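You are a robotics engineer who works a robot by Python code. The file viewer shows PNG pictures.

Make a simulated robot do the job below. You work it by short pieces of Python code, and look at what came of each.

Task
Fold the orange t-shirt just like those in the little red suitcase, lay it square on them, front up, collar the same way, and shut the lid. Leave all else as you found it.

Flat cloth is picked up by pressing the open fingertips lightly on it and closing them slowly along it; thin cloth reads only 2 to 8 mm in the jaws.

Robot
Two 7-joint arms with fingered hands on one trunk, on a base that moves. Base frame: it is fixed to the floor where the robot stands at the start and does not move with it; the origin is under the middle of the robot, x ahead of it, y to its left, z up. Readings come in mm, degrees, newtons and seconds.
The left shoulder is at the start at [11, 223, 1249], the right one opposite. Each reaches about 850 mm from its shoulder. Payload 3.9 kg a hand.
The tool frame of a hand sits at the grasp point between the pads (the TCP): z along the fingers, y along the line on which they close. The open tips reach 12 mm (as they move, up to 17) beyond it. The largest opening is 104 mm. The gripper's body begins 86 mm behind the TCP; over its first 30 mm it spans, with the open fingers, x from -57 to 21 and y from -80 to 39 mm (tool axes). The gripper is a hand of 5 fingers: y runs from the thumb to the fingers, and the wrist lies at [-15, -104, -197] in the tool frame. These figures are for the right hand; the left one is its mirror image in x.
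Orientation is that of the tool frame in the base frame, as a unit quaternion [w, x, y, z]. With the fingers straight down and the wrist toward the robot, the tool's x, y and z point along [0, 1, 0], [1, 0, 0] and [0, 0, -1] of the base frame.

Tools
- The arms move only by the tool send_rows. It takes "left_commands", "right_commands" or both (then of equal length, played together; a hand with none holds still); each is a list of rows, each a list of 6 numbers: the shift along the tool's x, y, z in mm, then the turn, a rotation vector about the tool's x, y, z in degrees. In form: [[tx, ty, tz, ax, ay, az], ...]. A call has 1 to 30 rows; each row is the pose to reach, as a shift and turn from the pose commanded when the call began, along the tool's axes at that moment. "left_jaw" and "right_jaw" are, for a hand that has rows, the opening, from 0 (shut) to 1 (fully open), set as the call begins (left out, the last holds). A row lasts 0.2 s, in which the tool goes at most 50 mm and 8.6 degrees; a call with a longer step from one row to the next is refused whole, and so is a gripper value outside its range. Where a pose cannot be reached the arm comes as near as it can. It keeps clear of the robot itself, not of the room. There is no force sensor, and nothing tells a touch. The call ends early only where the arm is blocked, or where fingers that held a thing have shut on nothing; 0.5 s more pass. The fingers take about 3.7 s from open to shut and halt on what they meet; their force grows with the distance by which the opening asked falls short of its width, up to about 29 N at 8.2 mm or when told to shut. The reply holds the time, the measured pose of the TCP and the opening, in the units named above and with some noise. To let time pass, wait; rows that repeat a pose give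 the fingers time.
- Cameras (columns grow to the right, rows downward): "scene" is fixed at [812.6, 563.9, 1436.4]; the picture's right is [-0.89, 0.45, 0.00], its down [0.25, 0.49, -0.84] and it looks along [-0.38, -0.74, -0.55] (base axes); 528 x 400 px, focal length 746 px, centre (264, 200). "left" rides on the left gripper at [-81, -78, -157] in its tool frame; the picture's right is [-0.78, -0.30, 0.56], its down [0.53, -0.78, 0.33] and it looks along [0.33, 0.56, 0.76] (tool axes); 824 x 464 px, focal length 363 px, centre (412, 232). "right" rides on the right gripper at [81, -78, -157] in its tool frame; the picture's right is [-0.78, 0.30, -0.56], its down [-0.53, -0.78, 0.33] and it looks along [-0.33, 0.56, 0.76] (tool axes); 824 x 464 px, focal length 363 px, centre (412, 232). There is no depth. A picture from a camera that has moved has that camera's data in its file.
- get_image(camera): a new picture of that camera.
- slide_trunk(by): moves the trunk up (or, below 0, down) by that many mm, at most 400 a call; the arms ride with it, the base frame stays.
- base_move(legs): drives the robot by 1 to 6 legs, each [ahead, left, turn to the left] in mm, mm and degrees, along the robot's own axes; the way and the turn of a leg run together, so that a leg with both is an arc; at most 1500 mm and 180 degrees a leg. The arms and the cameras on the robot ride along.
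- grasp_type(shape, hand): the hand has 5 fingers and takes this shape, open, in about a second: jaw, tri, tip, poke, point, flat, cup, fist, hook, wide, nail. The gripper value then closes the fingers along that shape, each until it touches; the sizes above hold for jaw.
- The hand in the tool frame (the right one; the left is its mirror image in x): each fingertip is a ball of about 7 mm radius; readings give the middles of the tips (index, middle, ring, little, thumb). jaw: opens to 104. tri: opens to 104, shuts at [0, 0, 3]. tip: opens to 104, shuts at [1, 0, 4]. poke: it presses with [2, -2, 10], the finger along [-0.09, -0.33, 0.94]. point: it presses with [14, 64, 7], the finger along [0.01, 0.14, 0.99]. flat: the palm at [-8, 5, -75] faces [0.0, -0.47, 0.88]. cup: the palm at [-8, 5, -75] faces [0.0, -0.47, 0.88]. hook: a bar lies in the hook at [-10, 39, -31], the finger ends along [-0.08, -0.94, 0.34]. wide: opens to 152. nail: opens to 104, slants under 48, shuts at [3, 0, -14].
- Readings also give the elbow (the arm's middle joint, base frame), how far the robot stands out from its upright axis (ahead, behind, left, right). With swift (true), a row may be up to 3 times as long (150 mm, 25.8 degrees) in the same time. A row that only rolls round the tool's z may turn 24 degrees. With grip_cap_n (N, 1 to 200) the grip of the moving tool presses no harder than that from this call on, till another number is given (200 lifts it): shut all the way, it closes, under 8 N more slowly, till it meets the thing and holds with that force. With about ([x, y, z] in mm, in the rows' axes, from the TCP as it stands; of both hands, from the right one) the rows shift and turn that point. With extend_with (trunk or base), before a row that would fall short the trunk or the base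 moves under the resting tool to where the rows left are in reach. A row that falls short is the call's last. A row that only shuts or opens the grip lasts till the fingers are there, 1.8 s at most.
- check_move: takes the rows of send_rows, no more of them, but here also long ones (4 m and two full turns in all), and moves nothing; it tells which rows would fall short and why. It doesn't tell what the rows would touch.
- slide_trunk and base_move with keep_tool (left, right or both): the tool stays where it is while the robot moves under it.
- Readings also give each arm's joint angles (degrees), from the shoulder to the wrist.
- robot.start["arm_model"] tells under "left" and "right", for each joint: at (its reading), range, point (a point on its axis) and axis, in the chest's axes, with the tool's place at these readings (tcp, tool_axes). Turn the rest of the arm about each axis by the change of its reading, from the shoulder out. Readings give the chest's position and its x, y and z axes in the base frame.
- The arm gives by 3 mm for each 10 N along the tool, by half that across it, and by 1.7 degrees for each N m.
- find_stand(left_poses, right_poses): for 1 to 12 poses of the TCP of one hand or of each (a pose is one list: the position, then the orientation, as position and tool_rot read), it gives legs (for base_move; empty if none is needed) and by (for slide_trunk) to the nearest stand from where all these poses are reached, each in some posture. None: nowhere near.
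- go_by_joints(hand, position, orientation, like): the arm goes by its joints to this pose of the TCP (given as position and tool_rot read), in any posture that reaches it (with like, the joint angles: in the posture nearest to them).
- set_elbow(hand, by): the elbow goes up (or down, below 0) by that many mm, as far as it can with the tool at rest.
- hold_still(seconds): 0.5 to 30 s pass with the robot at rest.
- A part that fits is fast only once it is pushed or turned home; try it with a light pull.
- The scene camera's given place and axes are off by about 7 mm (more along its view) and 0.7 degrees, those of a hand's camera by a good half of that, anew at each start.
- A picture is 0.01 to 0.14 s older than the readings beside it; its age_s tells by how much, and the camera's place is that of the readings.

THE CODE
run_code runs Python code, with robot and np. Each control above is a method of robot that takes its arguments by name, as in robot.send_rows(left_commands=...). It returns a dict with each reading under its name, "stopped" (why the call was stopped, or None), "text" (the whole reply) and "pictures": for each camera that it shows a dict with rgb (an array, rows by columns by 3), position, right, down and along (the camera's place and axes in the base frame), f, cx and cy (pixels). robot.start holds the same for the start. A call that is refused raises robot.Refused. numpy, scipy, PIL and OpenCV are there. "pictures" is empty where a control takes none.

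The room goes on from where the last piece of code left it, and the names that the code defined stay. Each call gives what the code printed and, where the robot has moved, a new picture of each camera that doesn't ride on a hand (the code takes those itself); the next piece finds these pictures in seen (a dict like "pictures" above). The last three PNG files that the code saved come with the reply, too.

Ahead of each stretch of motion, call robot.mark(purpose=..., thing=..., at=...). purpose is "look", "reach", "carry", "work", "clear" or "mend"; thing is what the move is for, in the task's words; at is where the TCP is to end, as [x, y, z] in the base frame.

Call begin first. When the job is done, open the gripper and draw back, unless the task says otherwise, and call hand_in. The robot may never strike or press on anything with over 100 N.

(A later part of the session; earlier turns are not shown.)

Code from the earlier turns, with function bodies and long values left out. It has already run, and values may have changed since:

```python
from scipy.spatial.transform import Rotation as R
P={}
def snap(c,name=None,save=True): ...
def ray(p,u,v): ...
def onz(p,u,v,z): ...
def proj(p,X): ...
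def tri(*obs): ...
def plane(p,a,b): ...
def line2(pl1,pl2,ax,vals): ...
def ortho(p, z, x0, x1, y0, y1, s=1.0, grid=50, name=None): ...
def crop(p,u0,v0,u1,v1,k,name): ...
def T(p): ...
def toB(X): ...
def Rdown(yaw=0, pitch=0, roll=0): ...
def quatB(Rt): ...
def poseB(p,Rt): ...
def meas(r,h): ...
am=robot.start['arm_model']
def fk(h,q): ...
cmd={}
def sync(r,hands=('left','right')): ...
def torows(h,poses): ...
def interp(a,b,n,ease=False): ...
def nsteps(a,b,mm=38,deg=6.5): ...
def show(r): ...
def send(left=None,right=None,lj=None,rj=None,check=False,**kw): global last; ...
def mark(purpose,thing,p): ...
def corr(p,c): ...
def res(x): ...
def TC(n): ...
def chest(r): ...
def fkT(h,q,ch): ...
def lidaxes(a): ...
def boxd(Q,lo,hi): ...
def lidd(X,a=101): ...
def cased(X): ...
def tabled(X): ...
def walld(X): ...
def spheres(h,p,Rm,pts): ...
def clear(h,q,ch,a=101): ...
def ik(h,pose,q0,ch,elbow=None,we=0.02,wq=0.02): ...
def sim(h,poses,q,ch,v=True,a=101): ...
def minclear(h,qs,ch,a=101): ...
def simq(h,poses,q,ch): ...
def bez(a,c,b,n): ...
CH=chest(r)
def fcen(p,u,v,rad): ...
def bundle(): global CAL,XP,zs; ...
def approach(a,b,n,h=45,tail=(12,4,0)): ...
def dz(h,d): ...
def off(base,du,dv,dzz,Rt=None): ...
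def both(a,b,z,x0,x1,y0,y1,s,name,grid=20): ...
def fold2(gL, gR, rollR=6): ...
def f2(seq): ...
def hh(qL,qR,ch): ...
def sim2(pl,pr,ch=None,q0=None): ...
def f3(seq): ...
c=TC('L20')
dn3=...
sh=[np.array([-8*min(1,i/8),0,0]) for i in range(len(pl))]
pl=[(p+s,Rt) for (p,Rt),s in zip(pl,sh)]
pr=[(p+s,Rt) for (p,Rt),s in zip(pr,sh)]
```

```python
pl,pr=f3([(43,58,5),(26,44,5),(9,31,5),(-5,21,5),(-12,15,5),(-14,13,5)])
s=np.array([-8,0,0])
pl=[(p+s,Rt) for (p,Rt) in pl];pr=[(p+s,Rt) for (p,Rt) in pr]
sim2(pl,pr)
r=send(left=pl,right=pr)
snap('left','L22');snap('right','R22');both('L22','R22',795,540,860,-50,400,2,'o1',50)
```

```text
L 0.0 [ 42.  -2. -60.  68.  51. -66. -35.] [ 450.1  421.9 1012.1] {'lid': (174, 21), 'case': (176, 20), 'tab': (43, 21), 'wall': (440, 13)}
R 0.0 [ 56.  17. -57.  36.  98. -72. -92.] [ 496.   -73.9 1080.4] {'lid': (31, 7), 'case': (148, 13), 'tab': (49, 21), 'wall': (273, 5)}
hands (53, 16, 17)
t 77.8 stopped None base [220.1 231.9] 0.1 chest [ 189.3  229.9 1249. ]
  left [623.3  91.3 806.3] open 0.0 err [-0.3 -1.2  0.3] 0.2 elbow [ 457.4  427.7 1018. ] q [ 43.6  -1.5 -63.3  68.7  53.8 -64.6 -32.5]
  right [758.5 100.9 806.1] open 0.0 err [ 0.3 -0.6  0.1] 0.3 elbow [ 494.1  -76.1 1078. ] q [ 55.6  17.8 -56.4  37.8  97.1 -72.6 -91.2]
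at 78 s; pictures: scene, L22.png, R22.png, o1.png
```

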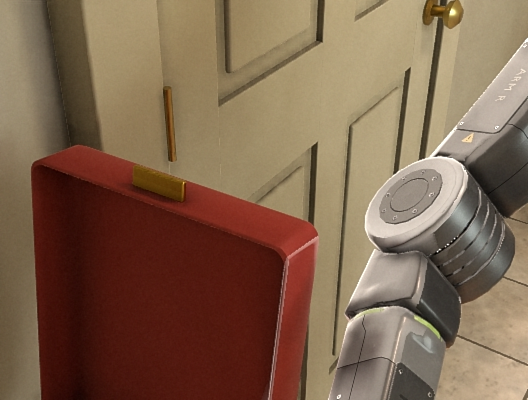

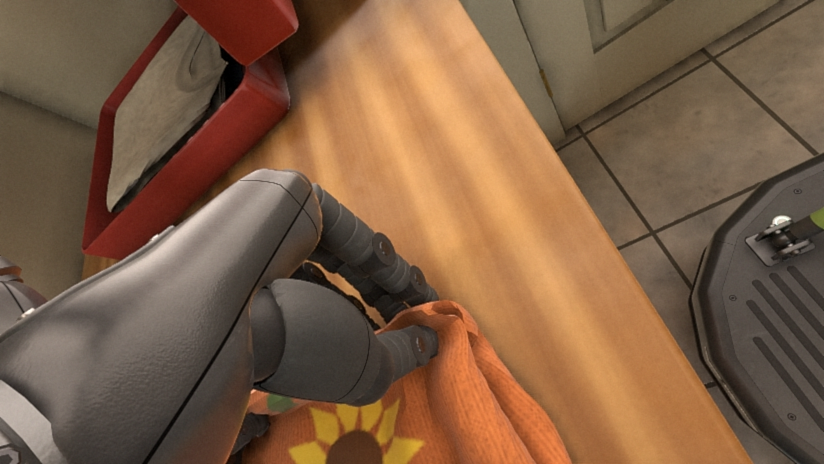

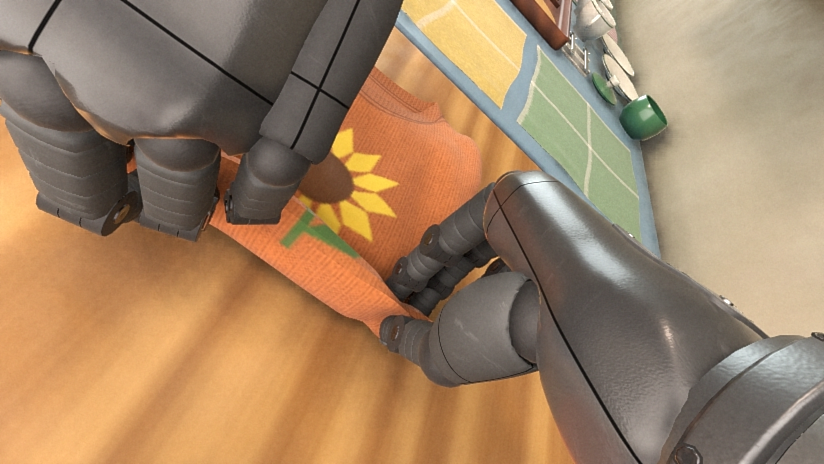

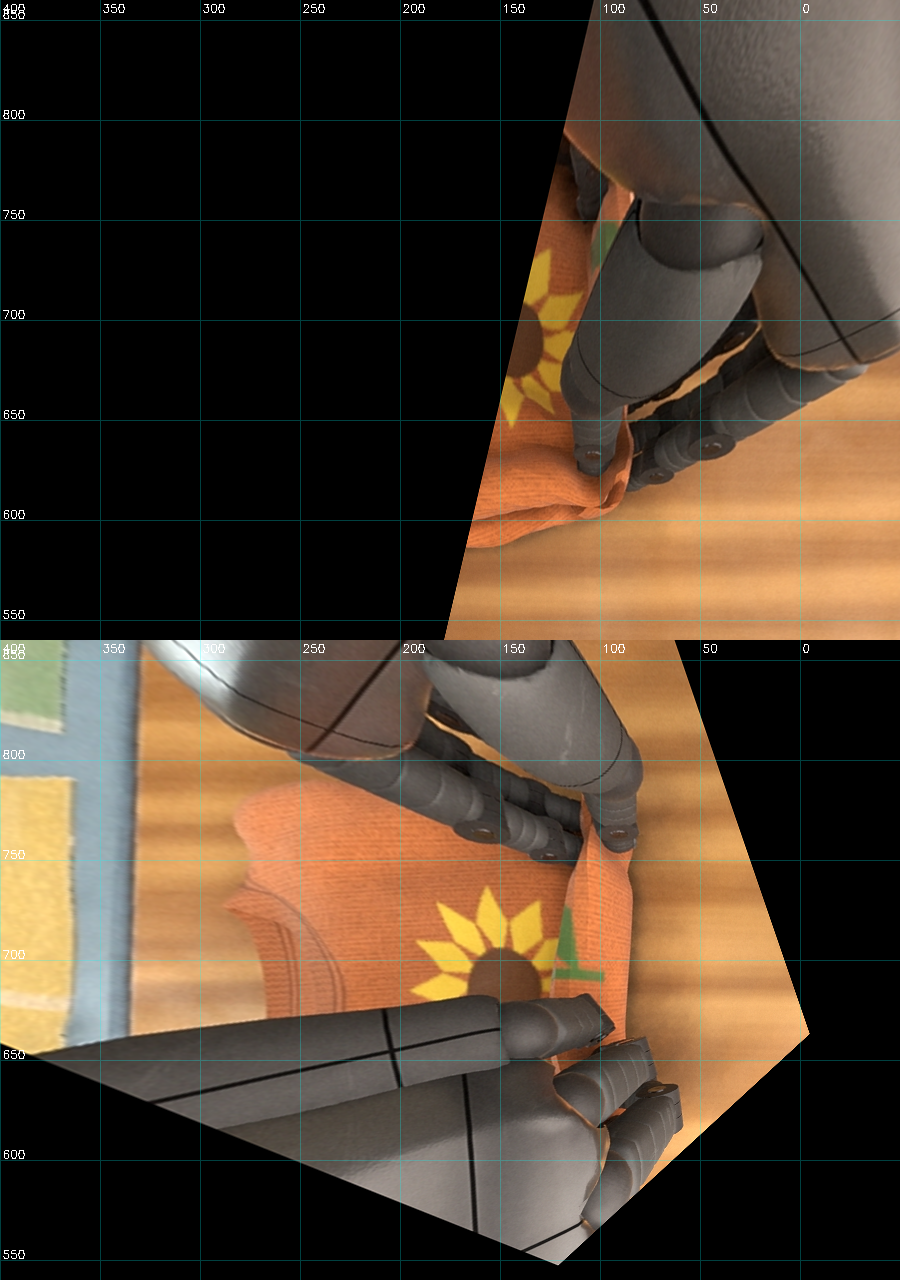

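```python
def chat(u,v,hd,z=1249):
    Rz=R.from_euler('z',hd,degrees=True).as_matrix();return np.array([u,v,z])+Rz@np.array([-32,-1,0]),Rz
lay=[(np.array(p,float),Rdown(1.7,pt)) for p,pt in [([745,-100,1065],0),([735,-180,1062],0),([728,-262,1055],0),([745,-262,1020],0),([790,-263,980],0),([840,-264,930],0),([890,-266,882],0),([930,-267,848],-5),([948,-267,832],-10)]]
for (u,v,hd,z) in [(235,40,35,1249),(235,40,35,1277),(235,20,45,1249),(235,0,55,1249),(250,-20,40,1249),(235,60,50,1249)]:
    ch=chat(u,v,hd,z);sh=fkT('right',np.zeros(7),ch)[2][1]
    q,e=ik('right',lay[0],[80,50,-100,100,20,-60,80],ch,elbow=np.array([540,-260,1420]),we=0.05)
    qs,e=simq('right',lay,q,ch)
    print((u,v,hd,z),sh,round(e,1),minclear('right',qs,ch));print('    ',qs[0].round(),qs[2].round(),qs[-1].round(),fkT('right',qs[2],ch)[2][3],fkT('right',qs[-1],ch)[2][3])
```

```text
(235, 40, 35, 1249) [ 369.2 -141.1 1249.4] 0.0 {'lid': (-31, 5), 'case': (20, 21), 'tab': (66, 21), 'wall': (-52, 5)}
     [ -6. 135. -17. 136.  57. -42. 107.] [ 17. 141. -61. 133.  41. -16.  98.] [ 27.  70. -40.  59.  70. -46.  20.] [ 445.8 -356.1 1485.2] [ 601.  -348.2 1144.2]
(235, 40, 35, 1277) [ 369.2 -141.1 1277.4] 0.0 {'lid': (-18, 5), 'case': (20, 21), 'tab': (66, 21), 'wall': (-50, 5)}
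     [-11. 130. -16. 136.  50. -45. 112.] [ 16. 136. -63. 132.  29. -20. 107.] [ 28.  67. -42.  54.  71. -43.  18.] [ 464.1 -368.8 1493.8] [ 603.9 -336.9 1158. ]
(235, 20, 45, 1249) [ 398.6 -135.  1249.4] 0.0 {'lid': (20, 14), 'case': (20, 21), 'tab': (66, 21), 'wall': (-57, 5)}
     [  8. 136. -34. 142.  54. -44. 111.] [ 32. 147. -78. 137.  45. -19.  88.] [ 38.  88. -78.  68.  87. -28.  33.] [ 438.7 -370.7 1474.1] [ 646.  -349.3 1225.7]
(235, 0, 55, 1249) [ 423.  -124.2 1249.4] 24.7 {'lid': (-6, 8), 'case': (20, 21), 'tab': (66, 21), 'wall': (-35, 5)}
     [ 15. 144. -50. 144.  55. -36. 112.] [ 142.  147.  -89.  137.   55. -115.   22.] [-32. 104. -44.  75.  -3.   4. 154.] [ 490.  -368.5 1040.8] [ 712.7 -271.  1296.8]
(250, -20, 40, 1249) [ 399.5 -188.7 1249.4] 47.0 {'lid': (-68, 8), 'case': (34, 21), 'tab': (80, 21), 'wall': (-125, 5)}
     [ 149.   87. -147.  140.   56.  -90.   90.] [ 134.  133. -111.  142.   55.  -95.   42.] [ 170.  139. -147.   85.   39.  -61.   10.] [ 451.1 -474.7 1097.1] [ 522.7 -374.3 1008.5]
(235, 60, 50, 1249) [ 411.5  -80.2 1249.4] 18.0 {'lid': (-2, 8), 'case': (20, 21), 'tab': (66, 21), 'wall': (-23, 5)}
     [ 28. 140. -59. 144.  52. -39. 100.] [ 150.  147.  -88.  129.   53. -115.    8.] [  66.   95. -116.   66.  109.  -20.   15.] [ 475.8 -306.8 1021. ] [ 653.8 -301.5 1245.4]
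at 78 s; pictures: none, as the robot has not moved
```

```python
def geo(S,p,Rt,a=101,h='right'):
    # returns for each swivel: min clearance, elbow
    sg=1 if h=='right' else -1
    W=p+Rt@np.array([-15*sg,-104.4,-197.2]);d=np.linalg.norm(W-S)
    if d>618 or d<235: return None
    e=(W-S)/d;x=(328**2-303**2+d*d)/(2*d);rr=np.sqrt(328**2-x*x)
    dn=np.array([0,0,-1.]);dn=dn-e*(dn@e);dn/=np.linalg.norm(dn);out=np.cross(dn,e)*sg*-1
    if out[1]*sg>0: out=-out
    sw=np.radians(np.arange(-30,181,10))
    E=S+e*x+rr*(np.cos(sw)[:,None]*dn+np.sin(sw)[:,None]*out)
    ax=Rt@np.array([0,.606,.795]);j6=np.degrees(np.arccos((W-E)@ax/303))
    t=np.linspace(0,1,7)[None,:,None]
    X=np.concatenate([S+(E-S)[:,None]*t,E[:,None]+(W-E)[:,None]*t],1);rad=np.array([55]*6+[66,66]+[46]*5+[52])
    c=np.minimum(np.minimum(lidd(X,a),cased(X)),np.minimum(tabled(X),walld(X)))-rad
    hs=spheres(h,p,Rt,np.zeros((7,3)))[14:]
    ch_=(np.minimum(np.minimum(lidd(hs[:,:3],a),cased(hs[:,:3])+10),walld(hs[:,:3]))-hs[:,3]).min()
    return np.where(j6<110,np.minimum(c.min(1),ch_),-99),E,np.degrees(sw)
def Rr_(yaw,pt,ro):
    # lean sideways by ro (wrist to the tool's +x side), then pitch about the horizontal crease axis
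    Rz=R.from_euler('z',yaw,degrees=True).as_matrix()
    return Rz@R.from_euler('y',-pt,degrees=True).as_matrix()@Rdown(0,0,-ro)
key=[([728,-262,1050],(-10,0,10,20)),([790,-263,985],(-10,0,10,20)),([870,-265,905],(-10,0,10,20)),([948,-267,832],(-15,-5,5))]
res_=[]
for ro in (0,15,25,35,45):
    best=[]
    for vb in range(40,361,40):
        for hd in (0,15,30,45,60):
            for z in (1277,1200,1100):
                S=np.array([238,vb,z])+R.from_euler('z',hd,degrees=True).apply([7,-223,0])
                cs=[]
                for p,pts in key:
                    g=[geo(S,np.array(p,float),Rr_(1.7,pt,ro)) for pt in pts];g=[x[0] for x in g if x is not None]
                    if not g: cs=None;break
                    cs.append(np.max(g,0))
                if cs is None: continue
                m=np.min(cs,0);best.append((int(m.max()),vb,hd,z,int(-30+10*m.argmax()),[int(c.max()) for c in cs]))
    best.sort(key=lambda b:-b[0]);print(ro,*best[:5],sep='\n   ')
```

```text
0
   (39, 40, 30, 1277, 170, [43, 63, 80, 39])
   (39, 40, 30, 1200, 160, [43, 63, 80, 39])
   (39, 40, 45, 1277, 160, [43, 63, 80, 39])
   (39, 40, 45, 1200, 160, [43, 63, 80, 39])
   (39, 40, 60, 1277, 160, [43, 63, 80, 39])
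15
   (37, 40, 30, 1277, 160, [42, 61, 100, 37])
   (37, 40, 30, 1200, 160, [42, 61, 91, 37])
   (37, 40, 30, 1100, 170, [42, 61, 67, 37])
   (37, 40, 45, 1277, 160, [42, 61, 100, 37])
   (37, 40, 45, 1200, 150, [42, 61, 100, 37])
25
   (34, 40, 30, 1277, 160, [41, 59, 97, 34])
   (34, 40, 30, 1200, 150, [41, 59, 90, 34])
   (34, 40, 30, 1100, 170, [41, 59, 71, 34])
   (34, 40, 45, 1277, 150, [41, 59, 97, 34])
   (34, 40, 45, 1200, 150, [41, 59, 97, 34])
35
   (25, 40, 15, 1200, 180, [25, 48, 68, 26])
   (25, 40, 30, 1277, 150, [25, 48, 93, 30])
   (25, 40, 30, 1200, 150, [25, 48, 84, 30])
   (25, 40, 30, 1100, 170, [25, 48, 65, 30])
   (25, 40, 45, 1277, 150, [25, 48, 93, 30])
45
   (20, 40, 30, 1277, 150, [20, 36, 85, 25])
   (20, 40, 30, 1200, 150, [20, 36, 77, 25])
   (20, 40, 30, 1100, 170, [20, 36, 56, 24])
   (20, 40, 45, 1277, 140, [20, 36, 89, 25])
   (20, 40, 45, 1200, 140, [20, 36, 89, 25])
at 78 s; pictures: none, as the robot has not moved
```

```python
rgR=np.array(am['right']['range'],float)
def ikbest(h,pose,ch,E,seeds,we=0.05):
    best=None
    for s in seeds:
        q,e=ik(h,pose,s,ch,elbow=E,we=we,wq=0.002)
        d=np.linalg.norm(fkT(h,q,ch)[2][3]-E)
        if best is None or e*20+d<best[0]:best=(e*20+d,q,e,d)
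    return best[1:]
seeds=[[100,50,-120,100,20,-40,80],[130,40,-140,90,40,-20,60],[60,90,-100,90,60,-20,60]]
for (vb,hd,z) in [(40,30,1249),(80,30,1249),(120,35,1249),(160,40,1249),(200,40,1249),(120,30,1200)]:
    ch=chat(238,vb,hd,z);S=fkT('right',np.array(am['right']['at']),ch)[2][1];print((vb,hd,z),S)
    for ro in (0,):
      for sw in (130,150,170):
        o=[]
        for p,pt in (([728,-262,1050],0),([830,-264,945],0),([948,-267,832],0)):
            po=(np.array(p,float),Rr_(1.7,pt,ro));g=geo(S,*po)
            if g is None:o.append('far');continue
            i=int((sw+30)/10);q,e,d=ikbest('right',po,ch,g[1][i],seeds)
            c=clear('right',q,ch);o.append((q.round().astype(int).tolist(),int(d),c['lid'][0],c['wall'][0]))
        print('  ',sw,*o)
```

```text
(40, 30, 1249) [ 355.9 -152.1 1249.4]
   130 ([26, 129, -55, 131, 59, -30, 74], 0, 30, -70) ([-6, 108, -33, 107, 47, -27, 80], 0, 34, -61) ([85, 69, -130, 65, 70, -17, 53], 0, 26, 3)
   150 ([6, 140, -50, 131, 35, -16, 107], 0, 30, -4) ([-25, 122, -28, 107, 25, -17, 116], 0, 44, -6) ([93, 65, -147, 65, 72, -11, 61], 26, 38, 19)
   170 ([-5, 147, -50, 131, -9, -13, 157], 32, 30, 48) ([-36, 134, -31, 107, -19, -16, 172], 5, 44, 60) ([93, 65, -147, 65, 72, -11, 61], 78, 38, 20)
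(80, 30, 1249) [ 355.9 -112.1 1249.4]
   130 ([32, 131, -63, 127, 66, -26, 62], 0, 30, -37) ([7, 108, -46, 104, 53, -23, 70], 0, 29, -35) ([81, 71, -126, 61, 87, -15, 34], 0, 12, 30)
   150 ([11, 139, -58, 127, 37, -10, 100], 0, 30, 23) ([-18, 119, -36, 104, 24, -12, 113], 0, 42, 16) ([92, 67, -147, 61, 98, -9, 33], 20, 27, 48)
   170 ([-1, 145, -57, 127, -30, -10, 172], 34, 30, 70) ([-30, 129, -36, 104, -25, -12, 172], 20, 44, 65) ([92, 67, -147, 61, 98, -9, 33], 69, 27, 48)
(120, 35, 1249) [ 372.2  -61.1 1249.4]
   130 ([43, 138, -78, 124, 79, -21, 42], 0, 30, 7) ([37, 112, -78, 101, 63, -19, 55], 0, 24, -1) ([68, 81, -113, 60, 104, -14, 13], 0, 6, 59)
   150 ([21, 142, -75, 124, 49, -3, 81], 0, 30, 61) ([3, 117, -61, 101, 18, -7, 113], 0, 40, 43) ([92, 77, -147, 60, 128, -8, -2], 19, 24, 75)
   170 ([15, 143, -74, 124, -40, -3, 172], 67, 30, 78) ([-9, 121, -56, 101, -35, -8, 172], 42, 44, 71) ([91, 77, -147, 59, 129, -8, -2], 66, 24, 75)
(160, 40, 1249) [ 387.5   -8.7 1249.4]
   130 ([50, 144, -89, 118, 101, -18, 14], 0, 30, 57) ([54, 119, -97, 97, 83, -15, 30], 0, 21, 39) ([-14, 85, -31, 55, 127, -15, -15], 0, 2, 77)
   150 ([31, 145, -89, 118, 164, -5, -42], 7, 30, 83) ([25, 119, -84, 97, 18, 0, 107], 2, 38, 76) ([84, 86, -141, 55, 164, -11, -40], 12, 23, 78)
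   170 ([31, 145, -89, 118, 164, -5, -41], 95, 31, 83) ([-4, 122, -74, 97, 97, 16, 41], 0, 44, 80) ([85, 86, -142, 55, 164, -11, -40], 55, 23, 78)
(200, 40, 1249) [ 387.5   31.3 1249.4]
   130 ([51, 144, -92, 111, 119, -20, -7], 0, 30, 82) ([58, 119, -101, 90, 107, -15, 3], 0, 19, 74) ([-9, 83, -35, 45, -35, 21, 144], 0, -3, 77)
   150 ([36, 144, -93, 111, 164, -11, -46], 20, 30, 83) ([35, 118, -92, 90, 164, -6, -44], 13, 32, 81) ([61, 85, -123, 45, 5, 19, 121], 0, 22, 77)
   170 ([36, 144, -93, 111, 164, -11, -46], 104, 31, 83) ([34, 118, -92, 90, 164, -6, -44], 84, 33, 81) ([78, 83, -147, 45, 20, 19, 112], 22, 31, 77)
(120, 30, 1200) [ 355.9  -72.1 1200.4]
   130 ([35, 138, -63, 122, 96, -24, 31], 0, 30, 13) ([18, 114, -54, 102, 78, -21, 45], 0, 18, 0) ([100, 76, -142, 63, 105, -17, 15], 0, -7, 50)
   150 ([16, 146, -62, 122, 131, -7, 5], 0, 30, 73) ([-6, 124, -47, 102, 71, -5, 64], 0, 34, 49) ([102, 75, -147, 62, 108, -16, 13], 44, -4, 54)
   170 ([13, 147, -62, 122, 155, -5, -18], 76, 30, 82) ([-14, 128, -46, 102, -32, -2, 172], 47, 39, 74) ([102, 75, -147, 62, 108, -16, 13], 93, -3, 54)
at 78 s; pictures: none, as the robot has not moved
```

```python
key=[([730,-262,1048],(-40,-30,-20,-10,0,10)),([790,-263,985],(-30,-20,-10,0,10)),([870,-265,905],(-20,-10,0,10)),([948,-267,832],(-10,0,10))]
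for ro in (0,15,25,35,45):
    best=[]
    for vb in range(200,561,40):
        for hd in (0,15,30,45,60):
            for z in (1277,1200,1120,1040):
                S=np.array([238,vb,z])+R.from_euler('z',hd,degrees=True).apply([7,-223,0])
                cs=[];pp=[]
                for p,pts in key:
                    g=[(geo(S,np.array(p,float),Rr_(1.7,pt,ro)),pt) for pt in pts];g=[(x[0][:12],pt) for x,pt in g if x is not None]
                    if not g: cs=None;break
                    A=np.array([x[0] for x in g]);cs.append(A.max(0));pp.append([g[i][1] for i in A.argmax(0)])
                if cs is None: continue
                m=np.min(cs,0);i=m.argmax();best.append((int(m.max()),vb,hd,z,int(-30+10*i),[int(c[i]) for c in cs],[p_[i] for p_ in pp]))
    best.sort(key=lambda b:-b[0]);print(ro,*best[:7],sep='\n   ')
```

```text
0
   (-26, 240, 45, 1277, -10, [-22, -14, -9, -26], [10, -30, -20, 10])
   (-31, 200, 60, 1277, 0, [-16, -31, -15, -16], [10, -20, -20, 0])
   (-42, 200, 30, 1277, -20, [-25, -26, -25, -42], [10, -30, -10, 10])
   (-43, 200, 45, 1277, 80, [70, 29, -15, -43], [-30, -30, -20, 0])
   (-43, 280, 60, 1120, 40, [16, -43, -35, -41], [0, -10, -20, 10])
   (-43, 280, 60, 1040, 50, [19, -43, -37, -43], [0, -10, -20, 0])
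   (-46, 280, 45, 1200, 30, [15, -38, -46, -42], [0, -10, -20, 10])
15
   (16, 280, 45, 1277, -30, [30, 53, 52, 16], [-20, -30, -20, 10])
   (0, 240, 30, 1277, -30, [0, 25, 22, 2], [-10, -30, -20, 0])
   (-6, 320, 60, 1200, 20, [7, -6, 19, 3], [10, -30, -20, 10])
   (-7, 280, 60, 1200, 10, [-7, -5, 13, 10], [10, -30, -20, 0])
   (-7, 320, 60, 1120, 20, [1, -7, 14, 12], [10, -30, -20, 0])
   (-7, 360, 45, 1120, 10, [-7, 1, 21, -2], [10, -30, -20, 10])
   (-8, 360, 60, 1040, 20, [-4, -8, 5, 6], [10, -20, -10, 10])
25
   (36, 200, 60, 1277, -30, [73, 70, 76, 36], [-40, -30, -20, 10])
   (36, 240, 60, 1277, -30, [78, 74, 81, 36], [-40, -30, -20, 10])
   (36, 280, 60, 1277, -30, [78, 78, 84, 36], [-40, -30, -20, 10])
   (36, 320, 45, 1200, -30, [70, 67, 74, 36], [-40, -30, -20, 10])
   (36, 320, 60, 1200, -30, [78, 79, 87, 36], [-40, -30, -20, 10])
   (36, 360, 45, 1200, -30, [73, 68, 75, 36], [-40, -30, -20, 10])
   (36, 360, 60, 1120, -30, [76, 76, 85, 36], [-40, -30, -20, 10])
35
   (32, 200, 45, 1277, -30, [63, 60, 64, 32], [-40, -30, -20, 10])
   (32, 200, 60, 1277, -30, [73, 77, 82, 32], [-40, -30, -20, 10])
   (32, 240, 45, 1277, -30, [69, 67, 71, 32], [-40, -30, -20, 10])
   (32, 240, 45, 1200, -30, [68, 69, 74, 32], [-40, -30, -20, 10])
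   (32, 240, 60, 1277, -30, [73, 80, 86, 32], [-40, -30, -20, 10])
   (32, 240, 60, 1200, -30, [73, 83, 86, 32], [-40, -30, -20, 10])
   (32, 280, 30, 1200, -30, [57, 57, 61, 32], [-40, -30, -20, 10])
45
   (28, 200, 30, 1277, -30, [56, 51, 52, 28], [-40, -30, -20, 10])
   (28, 200, 30, 1200, -30, [56, 55, 55, 28], [-40, -30, -20, 10])
   (28, 200, 30, 1120, -30, [57, 57, 58, 28], [-40, -30, -20, 10])
   (28, 200, 45, 1277, -30, [59, 64, 72, 28], [-40, -30, -20, 10])
   (28, 200, 45, 1200, -30, [59, 68, 74, 28], [-40, -30, -20, 10])
   (28, 200, 60, 1277, -30, [59, 77, 82, 28], [-40, -30, -20, 10])
   (28, 200, 60, 1200, -30, [59, 80, 82, 28], [-40, -30, -20, 10])
at 78 s; pictures: none, as the robot has not moved
```

```python
def chain(ro,pts):
    return [(np.array(p,float),Rr_(y,pt,ro)) for p,y,pt in pts]
def dense(keys,mm=30,deg=6):
    o=[]
    for a,b in zip(keys[:-1],keys[1:]): o+=interp(a,b,nsteps(a,b,mm,deg))
    return o
ro=28
layk=chain(ro,[([948,-267,832],1.7,5),([870,-265,905],1.7,-5),([790,-263,985],1.7,-15),([730,-262,1048],1.7,-22),([745,-90,1065],-5,-15),([720,80,1050],-50,-5),([695,170,940],-86,0),([692,92,795],-86,0)])
for (vb,hd,z) in [(260,45,1200),(280,45,1200),(260,35,1200),(260,45,1249),(240,55,1249),(300,35,1150)]:
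    ch=chat(238,vb,hd,z);S=fkT('right',np.array(am['right']['at']),ch)[2][1];print((vb,hd,z),S)
    g=geo(S,*layk[0])
    if g is None: print('  far');continue
    for sw in (-30,0,30):
        q,e,d=ikbest('right',layk[0],ch,g[1][int((sw+30)/10)],[[40,50,20,50,0,-50,0],[20,60,0,50,30,-50,30]])
        o=[q.round().astype(int).tolist()];cl=[]
        for a,b in zip(layk[:-1],layk[1:]):
            qs,e=simq('right',dense([a,b]),q,ch);q=qs[-1];o.append(q.round().astype(int).tolist());cl.append((minclear('right',qs,ch)['lid'][0],int(e)))
        print('  ',sw,cl,o[0],o[3],o[5],o[-1])
```

```text
(260, 45, 1200) [ 401.6  105.  1200.4]
   -30 [(37, 0), (22, 0), (13, 0), (55, 0), (112, 0), (189, 0), (174, 0)] [27, 36, 92, 65, -6, -54, -67] [37, 46, 83, 105, -36, -115, -91] [46, -2, 36, 123, -92, -115, -20] [34, -17, 64, 100, -84, -102, 47]
   0 [(-13, 0), (-32, 0), (-52, 0), (-12, 0), (-10, 76), (20, 70), (167, 12)] [8, 38, 77, 65, 7, -54, -47] [-42, 47, 96, 105, 36, -115, -28] [-66, 82, 73, 126, 75, -115, 104] [-66, 136, 0, 103, 118, -59, 144]
   30 [(-53, 0), (-62, 0), (-46, 0), (-12, 0), (-10, 76), (20, 70), (167, 12)] [-11, 43, 64, 65, 19, -50, -26] [-42, 47, 96, 105, 36, -115, -28] [-66, 82, 73, 126, 75, -115, 104] [-66, 136, 0, 103, 118, -59, 144]
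(280, 45, 1200) [ 401.6  125.  1200.4]
   -30 [(40, 0), (24, 0), (13, 0), (53, 0), (112, 0), (189, 0), (174, 0)] [26, 39, 93, 60, -5, -53, -69] [32, 49, 86, 101, -32, -115, -89] [46, 1, 38, 124, -90, -115, -22] [33, -15, 64, 101, -82, -102, 45]
   0 [(-9, 0), (-28, 0), (-43, 0), (-18, 0), (-11, 78), (5, 74), (169, 8)] [7, 40, 79, 60, 8, -52, -49] [-39, 47, 97, 101, 32, -115, -34] [-66, 76, 76, 128, 71, -115, 98] [-66, 133, 0, 103, 114, -61, 144]
   30 [(-44, 0), (-60, 0), (-44, 0), (-18, 0), (-11, 78), (5, 74), (169, 8)] [-12, 45, 65, 60, 22, -48, -29] [-39, 47, 97, 101, 32, -115, -34] [-66, 76, 76, 128, 71, -115, 98] [-66, 133, 0, 103, 114, -61, 144]
(260, 35, 1200) [ 372.2   78.9 1200.4]
   -30 [(27, 0), (14, 0), (4, 0), (44, 0), (112, 0), (189, 28), (174, 16)] [35, 31, 77, 61, -10, -51, -62] [44, 37, 67, 103, -36, -115, -85] [48, -10, 29, 115, -92, -115, -13] [34, -20, 52, 92, -84, -106, 52]
   0 [(-23, 0), (-40, 0), (-47, 0), (-6, 0), (22, 29), (163, 0), (161, 31)] [19, 36, 59, 61, 3, -52, -42] [-29, 56, 76, 103, 36, -115, -23] [-38, 121, 32, 115, 95, -110, 114] [-66, 147, 4, 102, 121, -57, 141]
   30 [(-61, 0), (-62, 0), (-45, 0), (-6, 0), (22, 29), (163, 0), (161, 31)] [4, 45, 43, 61, 16, -49, -22] [-29, 56, 76, 103, 36, -115, -23] [-38, 121, 32, 115, 95, -110, 114] [-66, 147, 4, 102, 121, -57, 141]
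(260, 45, 1249) [ 401.6  105.  1249.4]
   -30 [(38, 0), (22, 0), (11, 0), (38, 0), (112, 0), (189, 0), (174, 0)] [24, 36, 94, 57, -4, -46, -69] [19, 41, 89, 105, -21, -115, -79] [39, -4, 38, 123, -85, -114, -12] [30, -16, 63, 93, -78, -101, 55]
   0 [(-12, 0), (-30, 0), (-37, 0), (-22, 0), (23, 46), (138, 0), (155, 45)] [8, 37, 77, 57, 8, -45, -48] [-23, 41, 89, 105, 20, -115, -41] [-66, 89, 61, 122, 75, -115, 112] [-66, 129, 0, 106, 108, -52, 148]
   30 [(-48, 0), (-60, 0), (-33, 0), (-14, 0), (23, 46), (138, 0), (155, 45)] [-9, 42, 61, 57, 19, -42, -27] [-35, 41, 90, 105, 30, -111, -31] [-66, 89, 61, 122, 75, -115, 112] [-66, 129, 0, 106, 108, -52, 148]
(240, 55, 1249) [ 426.1  115.8 1249.4]
   -30 [(44, 0), (27, 0), (19, 0), (49, 0), (112, 0), (189, 0), (174, 0)] [16, 37, 109, 62, -1, -49, -72] [12, 44, 106, 108, -23, -115, -85] [38, -1, 48, 129, -87, -112, -15] [29, -13, 72, 98, -77, -101, 53]
   0 [(-6, 0), (-26, 0), (-37, 0), (-24, 0), (3, 71), (46, 63), (161, 28)] [-2, 34, 93, 62, 10, -48, -51] [-34, 34, 104, 108, 23, -115, -41] [-66, 67, 68, 131, 68, -115, 105] [-66, 116, 0, 106, 104, -58, 152]
   30 [(-46, 0), (-60, 0), (-33, 0), (-15, 0), (3, 71), (46, 63), (161, 28)] [-20, 36, 77, 62, 20, -43, -29] [-46, 31, 102, 108, 35, -109, -30] [-66, 67, 68, 131, 68, -115, 105] [-66, 116, 0, 106, 104, -58, 152]
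(300, 35, 1150) [ 372.2  118.9 1150.4]
   -30 [(31, 0), (16, 0), (11, 0), (51, 0), (112, 0), (189, 3), (174, 0)] [38, 38, 76, 59, -10, -56, -64] [53, 46, 64, 95, -39, -115, -89] [56, -4, 30, 115, -94, -115, -24] [39, -19, 57, 100, -90, -103, 40]
   0 [(-14, 0), (-32, 0), (-51, 0), (-13, 1), (-20, 75), (134, 0), (134, 0)] [21, 43, 61, 59, 6, -56, -45] [-37, 63, 88, 95, 40, -115, -28] [-21, 118, 23, 115, 94, -115, 106] [-66, 133, 16, 100, 109, -79, 142]
   30 [(-51, 0), (-58, 0), (-54, 0), (-13, 1), (-20, 75), (134, 0), (134, 0)] [4, 51, 47, 59, 21, -53, -27] [-37, 63, 88, 95, 40, -115, -28] [-21, 118, 23, 115, 94, -115, 106] [-66, 133, 16, 100, 109, -79, 142]
at 78 s; pictures: none, as the robot has not moved
```

```python
def onv(p,u,v,vv):
    d=ray(p,u,v);o=np.array(p['position']);return o+d*(vv-o[1])/d[1]
for nm,pxs in (('L18',[(590,150),(700,87),(820,22),(575,160)]),('L20',[(557,140),(660,75),(770,8)])):
    print(nm,[onz(TC(nm),*px,5) for px in pxs])
Sx=TC('S0');print('scene cam',Sx['position'])
print('door bottom',onz(Sx,375,398,5),onz(Sx,420,325,0),onz(Sx,470,232,0))
print('hinge',tri((Sx,172,158),(TC('R0'),457,188)),tri((Sx,168,88),(TC('R0'),503,163)),tri((Sx,168,88),(TC('R3'),746,196)))
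for vv in (-360,-400,-440):print('knob',onv(Sx,450,13,vv))
print('wall corner',onz(TC('R3'),300,15,780),onz(TC('L0'),435,43,780),onz(TC('R16'),768,162,780),onz(TC('R16'),762,188,780))
crop(P['L20'],440,0,824,400,2.4,'c1')
```

```text
L18 [array([ 419.9, -439.9,    5. ]), array([ 146. , -434.5,    5. ]), array([ -88. , -421.4,    5. ]), array([ 464.4, -436.8,    5. ])]
L20 [array([ 434.7, -420. ,    5. ]), array([  82.8, -423.1,    5. ]), array([-218.8, -418.6,    5. ])]
scene cam [ 990.    71.8 1436.9]
door bottom [-223.4 -386.7    5. ] [-532.9 -398.4    0. ] [-1030.8  -435.6     0. ]
hinge (array([ 444.1, -415.1, 1027.5]), [array([ -8.8, -11.6]), array([-20.8,   5.3])]) (array([ 432.9, -411.1, 1095. ]), [array([ 0., -0.]), array([ 0.1, -0. ])]) (array([ 425.7, -417.7, 1090.3]), [array([-0.2,  0.1]), array([0.3, 0.1])])
knob [-297.3 -360.   969.6]
knob [-416.6 -400.   926.3]
knob [-535.8 -440.   883. ]
wall corner [1021.1 -409.9  780. ] [1106.4 -421.1  780. ] [1114.4 -417.3  780. ] [1078.3 -416.5  780. ]
at 78 s; pictures: c1.png
```

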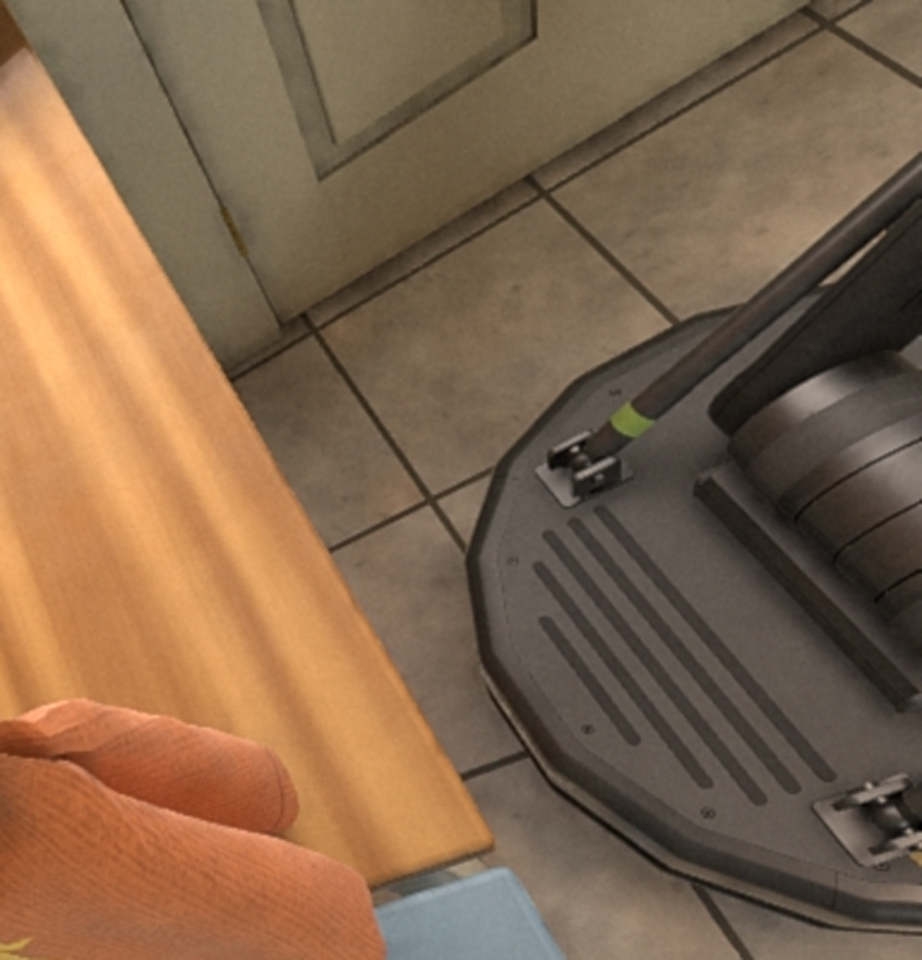

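```python
key=[([730,-262,1048],(-20,-10,0)),([790,-263,985],(-20,-10,0)),([870,-265,905],(-20,-10,0)),([948,-267,832],(-10,0))]
for ro in (0,10):
    best=[]
    for ub in (260,290):
      for vb in range(-40,121,40):
        for hd in (-20,-30,-40,-50):
            for z in (1249,1180):
                S=np.array([ub,vb,z])+R.from_euler('z',hd,degrees=True).apply([7,223,0])
                cs=[];pp=[]
                for p,pts in key:
                    g=[(geo(S,np.array(p,float),Rr_(1.7,pt,ro),h='left'),pt) for pt in pts];g=[(x[0],pt) for x,pt in g if x is not None]
                    if not g: cs=None;break
                    A=np.array([x[0] for x in g]);cs.append(A.max(0));pp.append([g[i][1] for i in A.argmax(0)])
                if cs is None: continue
                m=np.min(cs,0);ok=np.nonzero(m>20)[0];i=m.argmax()
                best.append((int(m.max()),len(ok),ub,vb,hd,z,(int(-30+10*ok[0]),int(-30+10*ok[-1])) if len(ok) else None,[int(c[i]) for c in cs],[p_[i] for p_ in pp]))
    best.sort(key=lambda b:(-b[1],-b[0]));print(ro,*best[:14],sep='\n   ')
```

```text
0
   (32, 12, 260, -40, -50, 1249, (70, 180), [39, 38, 36, 32], [-20, -20, -20, 0])
   (32, 12, 260, 0, -50, 1249, (70, 180), [39, 38, 36, 32], [-20, -20, -20, 0])
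   (32, 12, 290, -40, -40, 1249, (70, 180), [39, 38, 36, 32], [-20, -20, -20, 0])
   (32, 12, 290, 40, -50, 1249, (70, 180), [39, 38, 36, 32], [-20, -20, -20, 0])
   (32, 11, 260, -40, -40, 1180, (80, 180), [39, 38, 36, 32], [-20, -20, -20, 0])
   (32, 11, 260, -40, -50, 1180, (80, 180), [39, 38, 36, 32], [-20, -20, -20, 0])
   (32, 11, 260, 0, -50, 1180, (80, 180), [39, 38, 36, 32], [-20, -20, -20, 0])
   (32, 11, 260, 40, -50, 1180, (80, 180), [39, 38, 36, 32], [-20, -20, -20, 0])
   (32, 11, 290, -40, -40, 1180, (80, 180), [39, 38, 36, 32], [-20, -20, -20, 0])
   (32, 11, 290, -40, -50, 1249, (80, 180), [39, 38, 36, 32], [-20, -20, -20, 0])
   (32, 11, 290, 0, -40, 1180, (80, 180), [39, 38, 36, 32], [-20, -20, -20, 0])
   (32, 11, 290, 0, -50, 1249, (80, 180), [39, 38, 36, 32], [-20, -20, -20, 0])
   (32, 11, 290, 0, -50, 1180, (80, 180), [39, 38, 36, 32], [-20, -20, -20, 0])
   (32, 11, 290, 40, -50, 1180, (80, 180), [39, 38, 36, 32], [-20, -20, -20, 0])
10
   (34, 14, 260, 40, -50, 1249, (50, 180), [57, 68, 66, 34], [-20, -20, -20, 0])
   (34, 14, 290, -40, -30, 1249, (50, 180), [57, 68, 66, 34], [-20, -20, -20, 0])
   (34, 13, 260, -40, -30, 1180, (60, 180), [57, 68, 66, 34], [-20, -20, -20, 0])
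   (34, 13, 260, -40, -40, 1249, (60, 180), [57, 68, 66, 34], [-20, -20, -20, 0])
   (34, 13, 260, -40, -50, 1249, (60, 180), [57, 68, 66, 34], [-20, -20, -20, 0])
   (34, 13, 260, 0, -40, 1180, (60, 180), [57, 68, 66, 34], [-20, -20, -20, 0])
   (34, 13, 260, 0, -50, 1249, (60, 180), [57, 68, 66, 34], [-20, -20, -20, 0])
   (34, 13, 290, -40, -40, 1249, (60, 180), [57, 68, 66, 34], [-20, -20, -20, 0])
   (34, 13, 290, 0, -40, 1249, (60, 180), [57, 68, 66, 34], [-20, -20, -20, 0])
   (34, 13, 290, 0, -50, 1249, (60, 180), [57, 68, 66, 34], [-20, -20, -20, 0])
   (34, 13, 290, 40, -40, 1180, (60, 180), [57, 68, 66, 34], [-20, -20, -20, 0])
   (34, 13, 290, 40, -50, 1249, (60, 180), [57, 68, 66, 34], [-20, -20, -20, 0])
   (34, 12, 260, -40, -40, 1180, (70, 180), [57, 68, 66, 34], [-20, -20, -20, 0])
   (34, 12, 260, -40, -50, 1180, (70, 180), [57, 68, 66, 34], [-20, -20, -20, 0])
at 78 s; pictures: none, as the robot has not moved
```

```python
RO=7
stand=(295,35,-50)
chF=chat(*stand)
hovL=(np.array([715,190,930.]),Rr_(-80,0,RO));parkR=(np.array([525,95,860.]),Rdown(20,0))
# release + retreat
bL,bR=cmd['left'],cmd['right']
rel=[(0,0),(0,0),(0,1),(0,1),(0,2),(0,3),(0,6),(0,14),(0,32)]
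pl=[off(bL,0,dv,dh) for dv,dh in rel];pr=[off(bR,0,dv,dh) for dv,dh in rel]
mid=(np.array([625,260,920.]),Rr_(-80,0,RO))
pl+=bez(pl[-1],[615,150,915],mid,7)+interp(mid,hovL,7,True);pr+=bez(pr[-1],[730,40,990],parkR,14)
qq=sim2(pl,pr)
t=send(left=pl,right=pr,check=True)
# base move, left tool kept
ql,qr=qq
for s in np.linspace(0,1,11)[1:]:
    ch=chat(220+(stand[0]-220)*s,232+(stand[1]-232)*s,stand[2]*s)
    ql,e=ik('left',hovL,ql,ch)
    if round(s*10)%2==0: print(round(e),ql.round(),fkT('left',ql,ch)[2][3],clear('right',qr,ch),hh(ql,qr,ch))
ks=chain(RO,[([715,190,930],-80,0),([692,92,795],-86,0),([695,200,930],-86,0),([720,220,1050],-75,0),([760,60,1065],-35,-8),([750,-100,1065],-5,-12),([730,-262,1048],1.7,-15),([790,-263,985],1.7,-15),([870,-265,905],1.7,-12),([948,-267,832],1.7,-5)])
q=ql
for a,b in zip(ks[:-1],ks[1:]):
    qs,e=simq('left',dense([a,b]),q,chF);q=qs[-1];print(b[0],round(e),q.round(),fkT('left',q,chF)[2][3],minclear('left',qs,chF))
```

```text
L 0.0 [ 55.   8. -49.  68.  71. -77. -37.] [ 500.5  484.5 1072.6] {'lid': (174, 21), 'case': (176, 20), 'tab': (43, 21), 'wall': (337, 13)}
R 0.0 [ 16.  48. -54. 134.  13. -73.  49.] [ 299.1 -225.8 1029.5] {'lid': (-22, 9), 'case': (148, 13), 'tab': (49, 21), 'wall': (104, 5)}
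hands (42, 18, 19)
every row is in reach
0 [ 46.  27. -43.  87.  73. -78. -30.] [ 523.6  504.6 1052.6] {'lid': (106, 20), 'case': (167, 20), 'tab': (102, 21), 'wall': (77, 5)} (204, 21, 21)
0 [ 33.  46. -33. 102.  78. -74. -26.] [ 541.9  524.4 1060.6] {'lid': (76, 20), 'case': (162, 20), 'tab': (102, 21), 'wall': (44, 5)} (279, 21, 19)
0 [  7.  69. -17. 114.  88. -59. -25.] [ 561.7  548.1 1130. ] {'lid': (105, 21), 'case': (187, 21), 'tab': (104, 21), 'wall': (26, 5)} (336, 0, 0)
0 [ 19. 106. -60. 123. 130. -20. -55.] [ 619.4  494.1 1325.7] {'lid': (142, 21), 'case': (223, 21), 'tab': (116, 21), 'wall': (21, 5)} (336, 0, 0)
0 [  49.  123. -100.  126.  148.  -22.  -82.] [ 607.   451.  1353.2] {'lid': (185, 21), 'case': (264, 21), 'tab': (139, 21), 'wall': (28, 5)} (336, 0, 0)
[692.  92. 795.] 1 [ 27.  90. -88. 116. 147.   0. -84.] [ 724.5  376.4 1235. ] {'lid': (175, 21), 'case': (175, 21), 'tab': (35, 20), 'wall': (334, 5)}
[695. 200. 930.] 0 [ 45. 124. -99. 127. 154. -24. -94.] [ 607.3  445.9 1365.6] {'lid': (193, 21), 'case': (194, 21), 'tab': (58, 20), 'wall': (346, 5)}
[ 720.  220. 1050.] 0 [ 42. 143. -83. 129. 162. -37. -83.] [ 522.9  434.8 1438.9] {'lid': (291, 21), 'case': (328, 21), 'tab': (194, 20), 'wall': (335, 18)}
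[ 760.   60. 1065.] 14 [ -1. 147. -39. 138. 164.   2. -16.] [ 624.8  279.  1517.7] {'lid': (207, 23), 'case': (300, 21), 'tab': (291, 20), 'wall': (288, 20)}
[ 750. -100. 1065.] 57 [-30. 147.  16. 126.  87. -46. 120.] [ 699.4  166.4 1482.5] {'lid': (84, 22), 'case': (253, 21), 'tab': (274, 20), 'wall': (226, 23)}
[ 730. -262. 1048.] 15 [-66. 147.  60. 101.  84. -71. 122.] [ 762.9   75.8 1356.8] {'lid': (55, 22), 'case': (231, 20), 'tab': (277, 20), 'wall': (80, 23)}
[ 790. -263.  985.] 26 [-66. 147.  46.  95.  83. -54. 118.] [ 764.9   77.3 1352.5] {'lid': (71, 22), 'case': (172, 20), 'tab': (218, 20), 'wall': (82, 23)}
[ 870. -265.  905.] 68 [-66. 147.  29.  90.  77. -34. 121.] [ 767.3   80.4 1348.4] {'lid': (98, 13), 'case': (120, 20), 'tab': (166, 20), 'wall': (104, 23)}
[ 948. -267.  832.] 132 [-66. 147.  19.  87.  62. -24. 133.] [ 768.7   83.  1346.3] {'lid': (137, 13), 'case': (105, 20), 'tab': (151, 20), 'wall': (149, 23)}
at 78 s; pictures: scene
```

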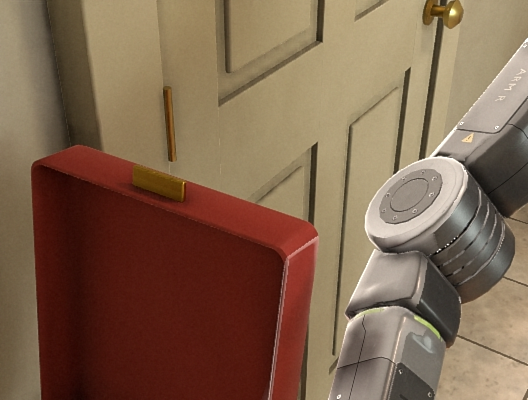

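```python
pl=[off(bL,0,dv,dh) for dv,dh in rel];pr=[off(bR,0,dv,dh) for dv,dh in rel]
outL=(np.array([690,270,960.]),Rr_(-80,0,RO));outR=(np.array([765,95,880.]),Rdown(85,0))
pl+=bez(pl[-1],[615,170,950],outL,8);pr+=interp(pr[-1],outR,3);pr+=[pr[-1]]*5
ql,qr=sim2(pl,pr)
for pk,yaw,el in (([520,70,860],20,[200,-20,930]),([500,40,860],10,[200,-30,930]),([480,20,850],10,[180,-30,930]),([520,20,870],20,[200,-30,930])):
    po=(np.array(pk,float),Rdown(yaw,0));q1,e=ik('right',po,[0,10,0,110,0,-70,0],CH,elbow=np.array(el),we=0.1)
    qs=[qr*(1-t)+q1*t for t in np.linspace(0,1,21)]
    print(pk,q1.round(),minclear('right',qs,CH),min(hh(ql,q,CH) for q in qs),min(fkT('right',q,CH)[0][2] for q in qs).round())
    print('    ride',[ (clear('right',q1,chat(220+75*s,232-197*s,-50*s))['lid'][0],clear('right',q1,chat(220+75*s,232-197*s,-50*s))['wall'][0]) for s in (0.25,.5,.75,1)])
ks=[outL]+chain(RO,[([692,92,795],-86,0),([692,230,930],-86,0),([690,330,1040],-70,0),([675,490,1062],40,-5)])
q=ql
for a,b in zip(ks[:-1],ks[1:]):
    qs,e=simq('left',dense([a,b]),q,CH);q=qs[-1];print(b[0],round(e),q.round(),fkT('left',q,CH)[2][3],minclear('left',qs,CH))
p_,R_,_=fkT('left',q,chF);print('after drive',p_,[clear('left',q,chat(220+75*s,232-197*s,-50*s)) for s in (.75,1)])
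ks=[(p_,R_)]+chain(RO,[([730,-262,1048],1.7,-15),([790,-263,985],1.7,-15),([870,-265,905],1.7,-12),([948,-267,832],1.7,-5)])
for a,b in zip(ks[:-1],ks[1:]):
    qs,e=simq('left',dense([a,b]),q,chF);q=qs[-1];print(b[0],round(e),q.round(),fkT('left',q,chF)[2][3],minclear('left',qs,chF))
```

```text
L 0.0 [ 52.  21. -44.  83.  76. -83. -34.] [ 478.7  554.9 1066.9] {'lid': (174, 21), 'case': (176, 20), 'tab': (43, 21), 'wall': (362, 13)}
R 0.0 [ 59.  26. -58.  58.  91. -71. -67.] [ 489.5 -120.7 1099.9] {'lid': (0, 7), 'case': (148, 13), 'tab': (49, 21), 'wall': (228, 5)}
hands (50, 20, 19)
[520, 70, 860] [-16.   6.  -6. 135.  11. -82.  -9.] {'lid': (0, 7), 'case': (195, 22), 'tab': (70, 21), 'wall': (228, 5)} (54, 21, 15) 829.0
    ride [(81, 293), (103, 214), (151, 122), (206, 46)]
[500, 40, 860] [-21.   8.  -4. 139.   7. -80.  -0.] {'lid': (0, 7), 'case': (195, 22), 'tab': (62, 21), 'wall': (228, 5)} (64, 21, 15) 821.0
    ride [(97, 287), (134, 191), (186, 107), (235, 41)]
[480, 20, 850] [-27.   6.   2. 140.  11. -76.  -6.] {'lid': (0, 7), 'case': (195, 20), 'tab': (65, 21), 'wall': (228, 5)} (64, 21, 15) 821.0
    ride [(120, 271), (162, 181), (215, 103), (264, 44)]
[520, 20, 870] [-15.   6.   6. 136.  20. -86. -17.] {'lid': (0, 7), 'case': (176, 20), 'tab': (96, 21), 'wall': (228, 5)} (47, 21, 18) 853.0
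    ride [(72, 245), (124, 169), (180, 82), (243, 14)]
[692.  92. 795.] 0 [ 52. -12. -53.  32.  70. -62. -59.] [ 483.7  368.1 1064.8] {'lid': (175, 21), 'case': (174, 21), 'tab': (35, 20), 'wall': (349, 13)}
[692. 230. 930.] 0 [ 52.  14. -47.  75.  75. -82. -42.] [ 487.9  517.5 1062.9] {'lid': (195, 21), 'case': (195, 21), 'tab': (54, 20), 'wall': (349, 13)}
[ 690.  330. 1040.] 0 [ 55.  29. -38.  93.  79. -89. -22.] [ 474.1  600.3 1093.7] {'lid': (336, 21), 'case': (368, 21), 'tab': (192, 20), 'wall': (355, 13)}
[ 675.  490. 1062.] 0 [  51.   44.  -37.  118.   38. -115.   82.] [ 426.2  670.3 1107.5] {'lid': (430, 21), 'case': (490, 21), 'tab': (248, 5), 'wall': (364, 20)}
after drive [ 785.5 -148.  1063.7] [{'lid': (153, 23), 'case': (289, 21), 'tab': (261, 5), 'wall': (278, 21)}, {'lid': (101, 22), 'case': (255, 20), 'tab': (261, 5), 'wall': (187, 23)}]
[ 730. -262. 1048.] 0 [  67.   27.  -55.   97.   45. -115.  103.] [ 750.4   44.1 1142.2] {'lid': (51, 22), 'case': (232, 20), 'tab': (274, 5), 'wall': (59, 23)}
[ 790. -263.  985.] 0 [  62.   30.  -57.   87.   42. -102.   96.] [ 753.5   68.  1125.8] {'lid': (66, 22), 'case': (169, 20), 'tab': (215, 20), 'wall': (58, 23)}
[ 870. -265.  905.] 0 [ 60.  30. -60.  69.  36. -84.  87.] [ 747.    69.1 1111. ] {'lid': (87, 13), 'case': (91, 20), 'tab': (137, 20), 'wall': (56, 23)}
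[ 948. -267.  832.] 0 [ 60.  22. -63.  42.  30. -64.  81.] [ 725.8   32.7 1102.2] {'lid': (106, 8), 'case': (23, 20), 'tab': (69, 20), 'wall': (53, 23)}
at 78 s; pictures: none, as the robot has not moved
```

```python
outL=(np.array([680,300,965.]),Rr_(-80,0,RO))
for oR,yaw in (([775,150,900],94),([785,165,900],100),([790,140,890],94),([775,175,910],94)):
    rel=[(0,0),(0,0),(0,1),(0,1),(0,2),(0,3),(0,6),(1,14),(4,30)]
    pl=[off(bL,0,dv,dh) for dv,dh in rel];pr=[off(bR,dh*.15,dv,dh) for dv,dh in rel]
    outR=(np.array(oR,float),Rdown(yaw,0))
    pl+=bez(pl[-1],[615,170,950],outL,8);pr+=interp(pr[-1],outR,8,True)
    ql,qr=sim2(pl,pr)
    for pk,yw in (([505,80,870],20),):
        po=(np.array(pk,float),Rdown(yw,0));q1,e=ik('right',po,[0,10,0,110,0,-70,0],CH,elbow=np.array([200,-20,930]),we=0.1)
        qs=[qr*(1-t)+q1*t for t in np.linspace(0,1,21)]
        print('   ',pk,q1.round(),minclear('right',qs,CH),min(hh(ql,q,CH) for q in qs),min(fkT('right',q,CH)[0][2] for q in qs).round(),clear('right',q1,chF))
```

```text
L 0.0 [ 50.  25. -43.  87.  78. -85. -35.] [ 466.9  579.7 1066.6] {'lid': (174, 21), 'case': (176, 20), 'tab': (43, 21), 'wall': (372, 13)}
R 0.0 [ 64.  16. -60.  48.  92. -76. -74.] [ 517.6  -68.2 1117.6] {'lid': (23, 5), 'case': (148, 13), 'tab': (49, 21), 'wall': (265, 5)}
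hands (50, 20, 19)
    [505, 80, 870] [-17.   7.  -9. 138.   8. -84.  -6.] {'lid': (24, 5), 'case': (228, 20), 'tab': (69, 21), 'wall': (275, 13)} (44, 21, 15) 828.0 {'lid': (206, 21), 'case': (290, 21), 'tab': (162, 21), 'wall': (64, 20)}
L 0.0 [ 50.  25. -43.  87.  78. -85. -35.] [ 466.9  579.7 1066.6] {'lid': (174, 21), 'case': (176, 20), 'tab': (43, 21), 'wall': (372, 13)}
R 0.0 [ 68.   9. -60.  35.  94. -80. -84.] [ 531.6  -27.8 1133.4] {'lid': (24, 7), 'case': (148, 13), 'tab': (49, 21), 'wall': (255, 13)}
hands (52, 20, 19)
    [505, 80, 870] [-17.   7.  -9. 138.   8. -84.  -6.] {'lid': (54, 5), 'case': (228, 20), 'tab': (55, 20), 'wall': (255, 13)} (37, 21, 15) 814.0 {'lid': (206, 21), 'case': (290, 21), 'tab': (162, 21), 'wall': (64, 20)}
L 0.0 [ 50.  25. -43.  87.  78. -85. -35.] [ 466.9  579.7 1066.6] {'lid': (174, 21), 'case': (176, 20), 'tab': (43, 21), 'wall': (372, 13)}
R 0.0 [ 66.  13. -60.  38.  93. -76. -80.] [ 524.4  -50.7 1124.2] {'lid': (24, 7), 'case': (148, 13), 'tab': (49, 21), 'wall': (260, 13)}
hands (53, 16, 17)
    [505, 80, 870] [-17.   7.  -9. 138.   8. -84.  -6.] {'lid': (35, 5), 'case': (228, 9), 'tab': (52, 20), 'wall': (260, 13)} (53, 21, 15) 812.0 {'lid': (206, 21), 'case': (290, 21), 'tab': (162, 21), 'wall': (64, 20)}
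L 0.0 [ 50.  25. -43.  87.  78. -85. -35.] [ 466.9  579.7 1066.6] {'lid': (174, 21), 'case': (176, 20), 'tab': (43, 21), 'wall': (372, 13)}
R 0.0 [ 65.  14. -61.  48.  92. -75. -71.] [ 522.4  -55.2 1121.6] {'lid': (24, 7), 'case': (148, 13), 'tab': (49, 21), 'wall': (265, 5)}
hands (40, 20, 19)
    [505, 80, 870] [-17.   7.  -9. 138.   8. -84.  -6.] {'lid': (32, 5), 'case': (228, 20), 'tab': (77, 21), 'wall': (275, 13)} (26, 21, 15) 836.0 {'lid': (206, 21), 'case': (290, 21), 'tab': (162, 21), 'wall': (64, 20)}
at 78 s; pictures: none, as the robot has not moved
```

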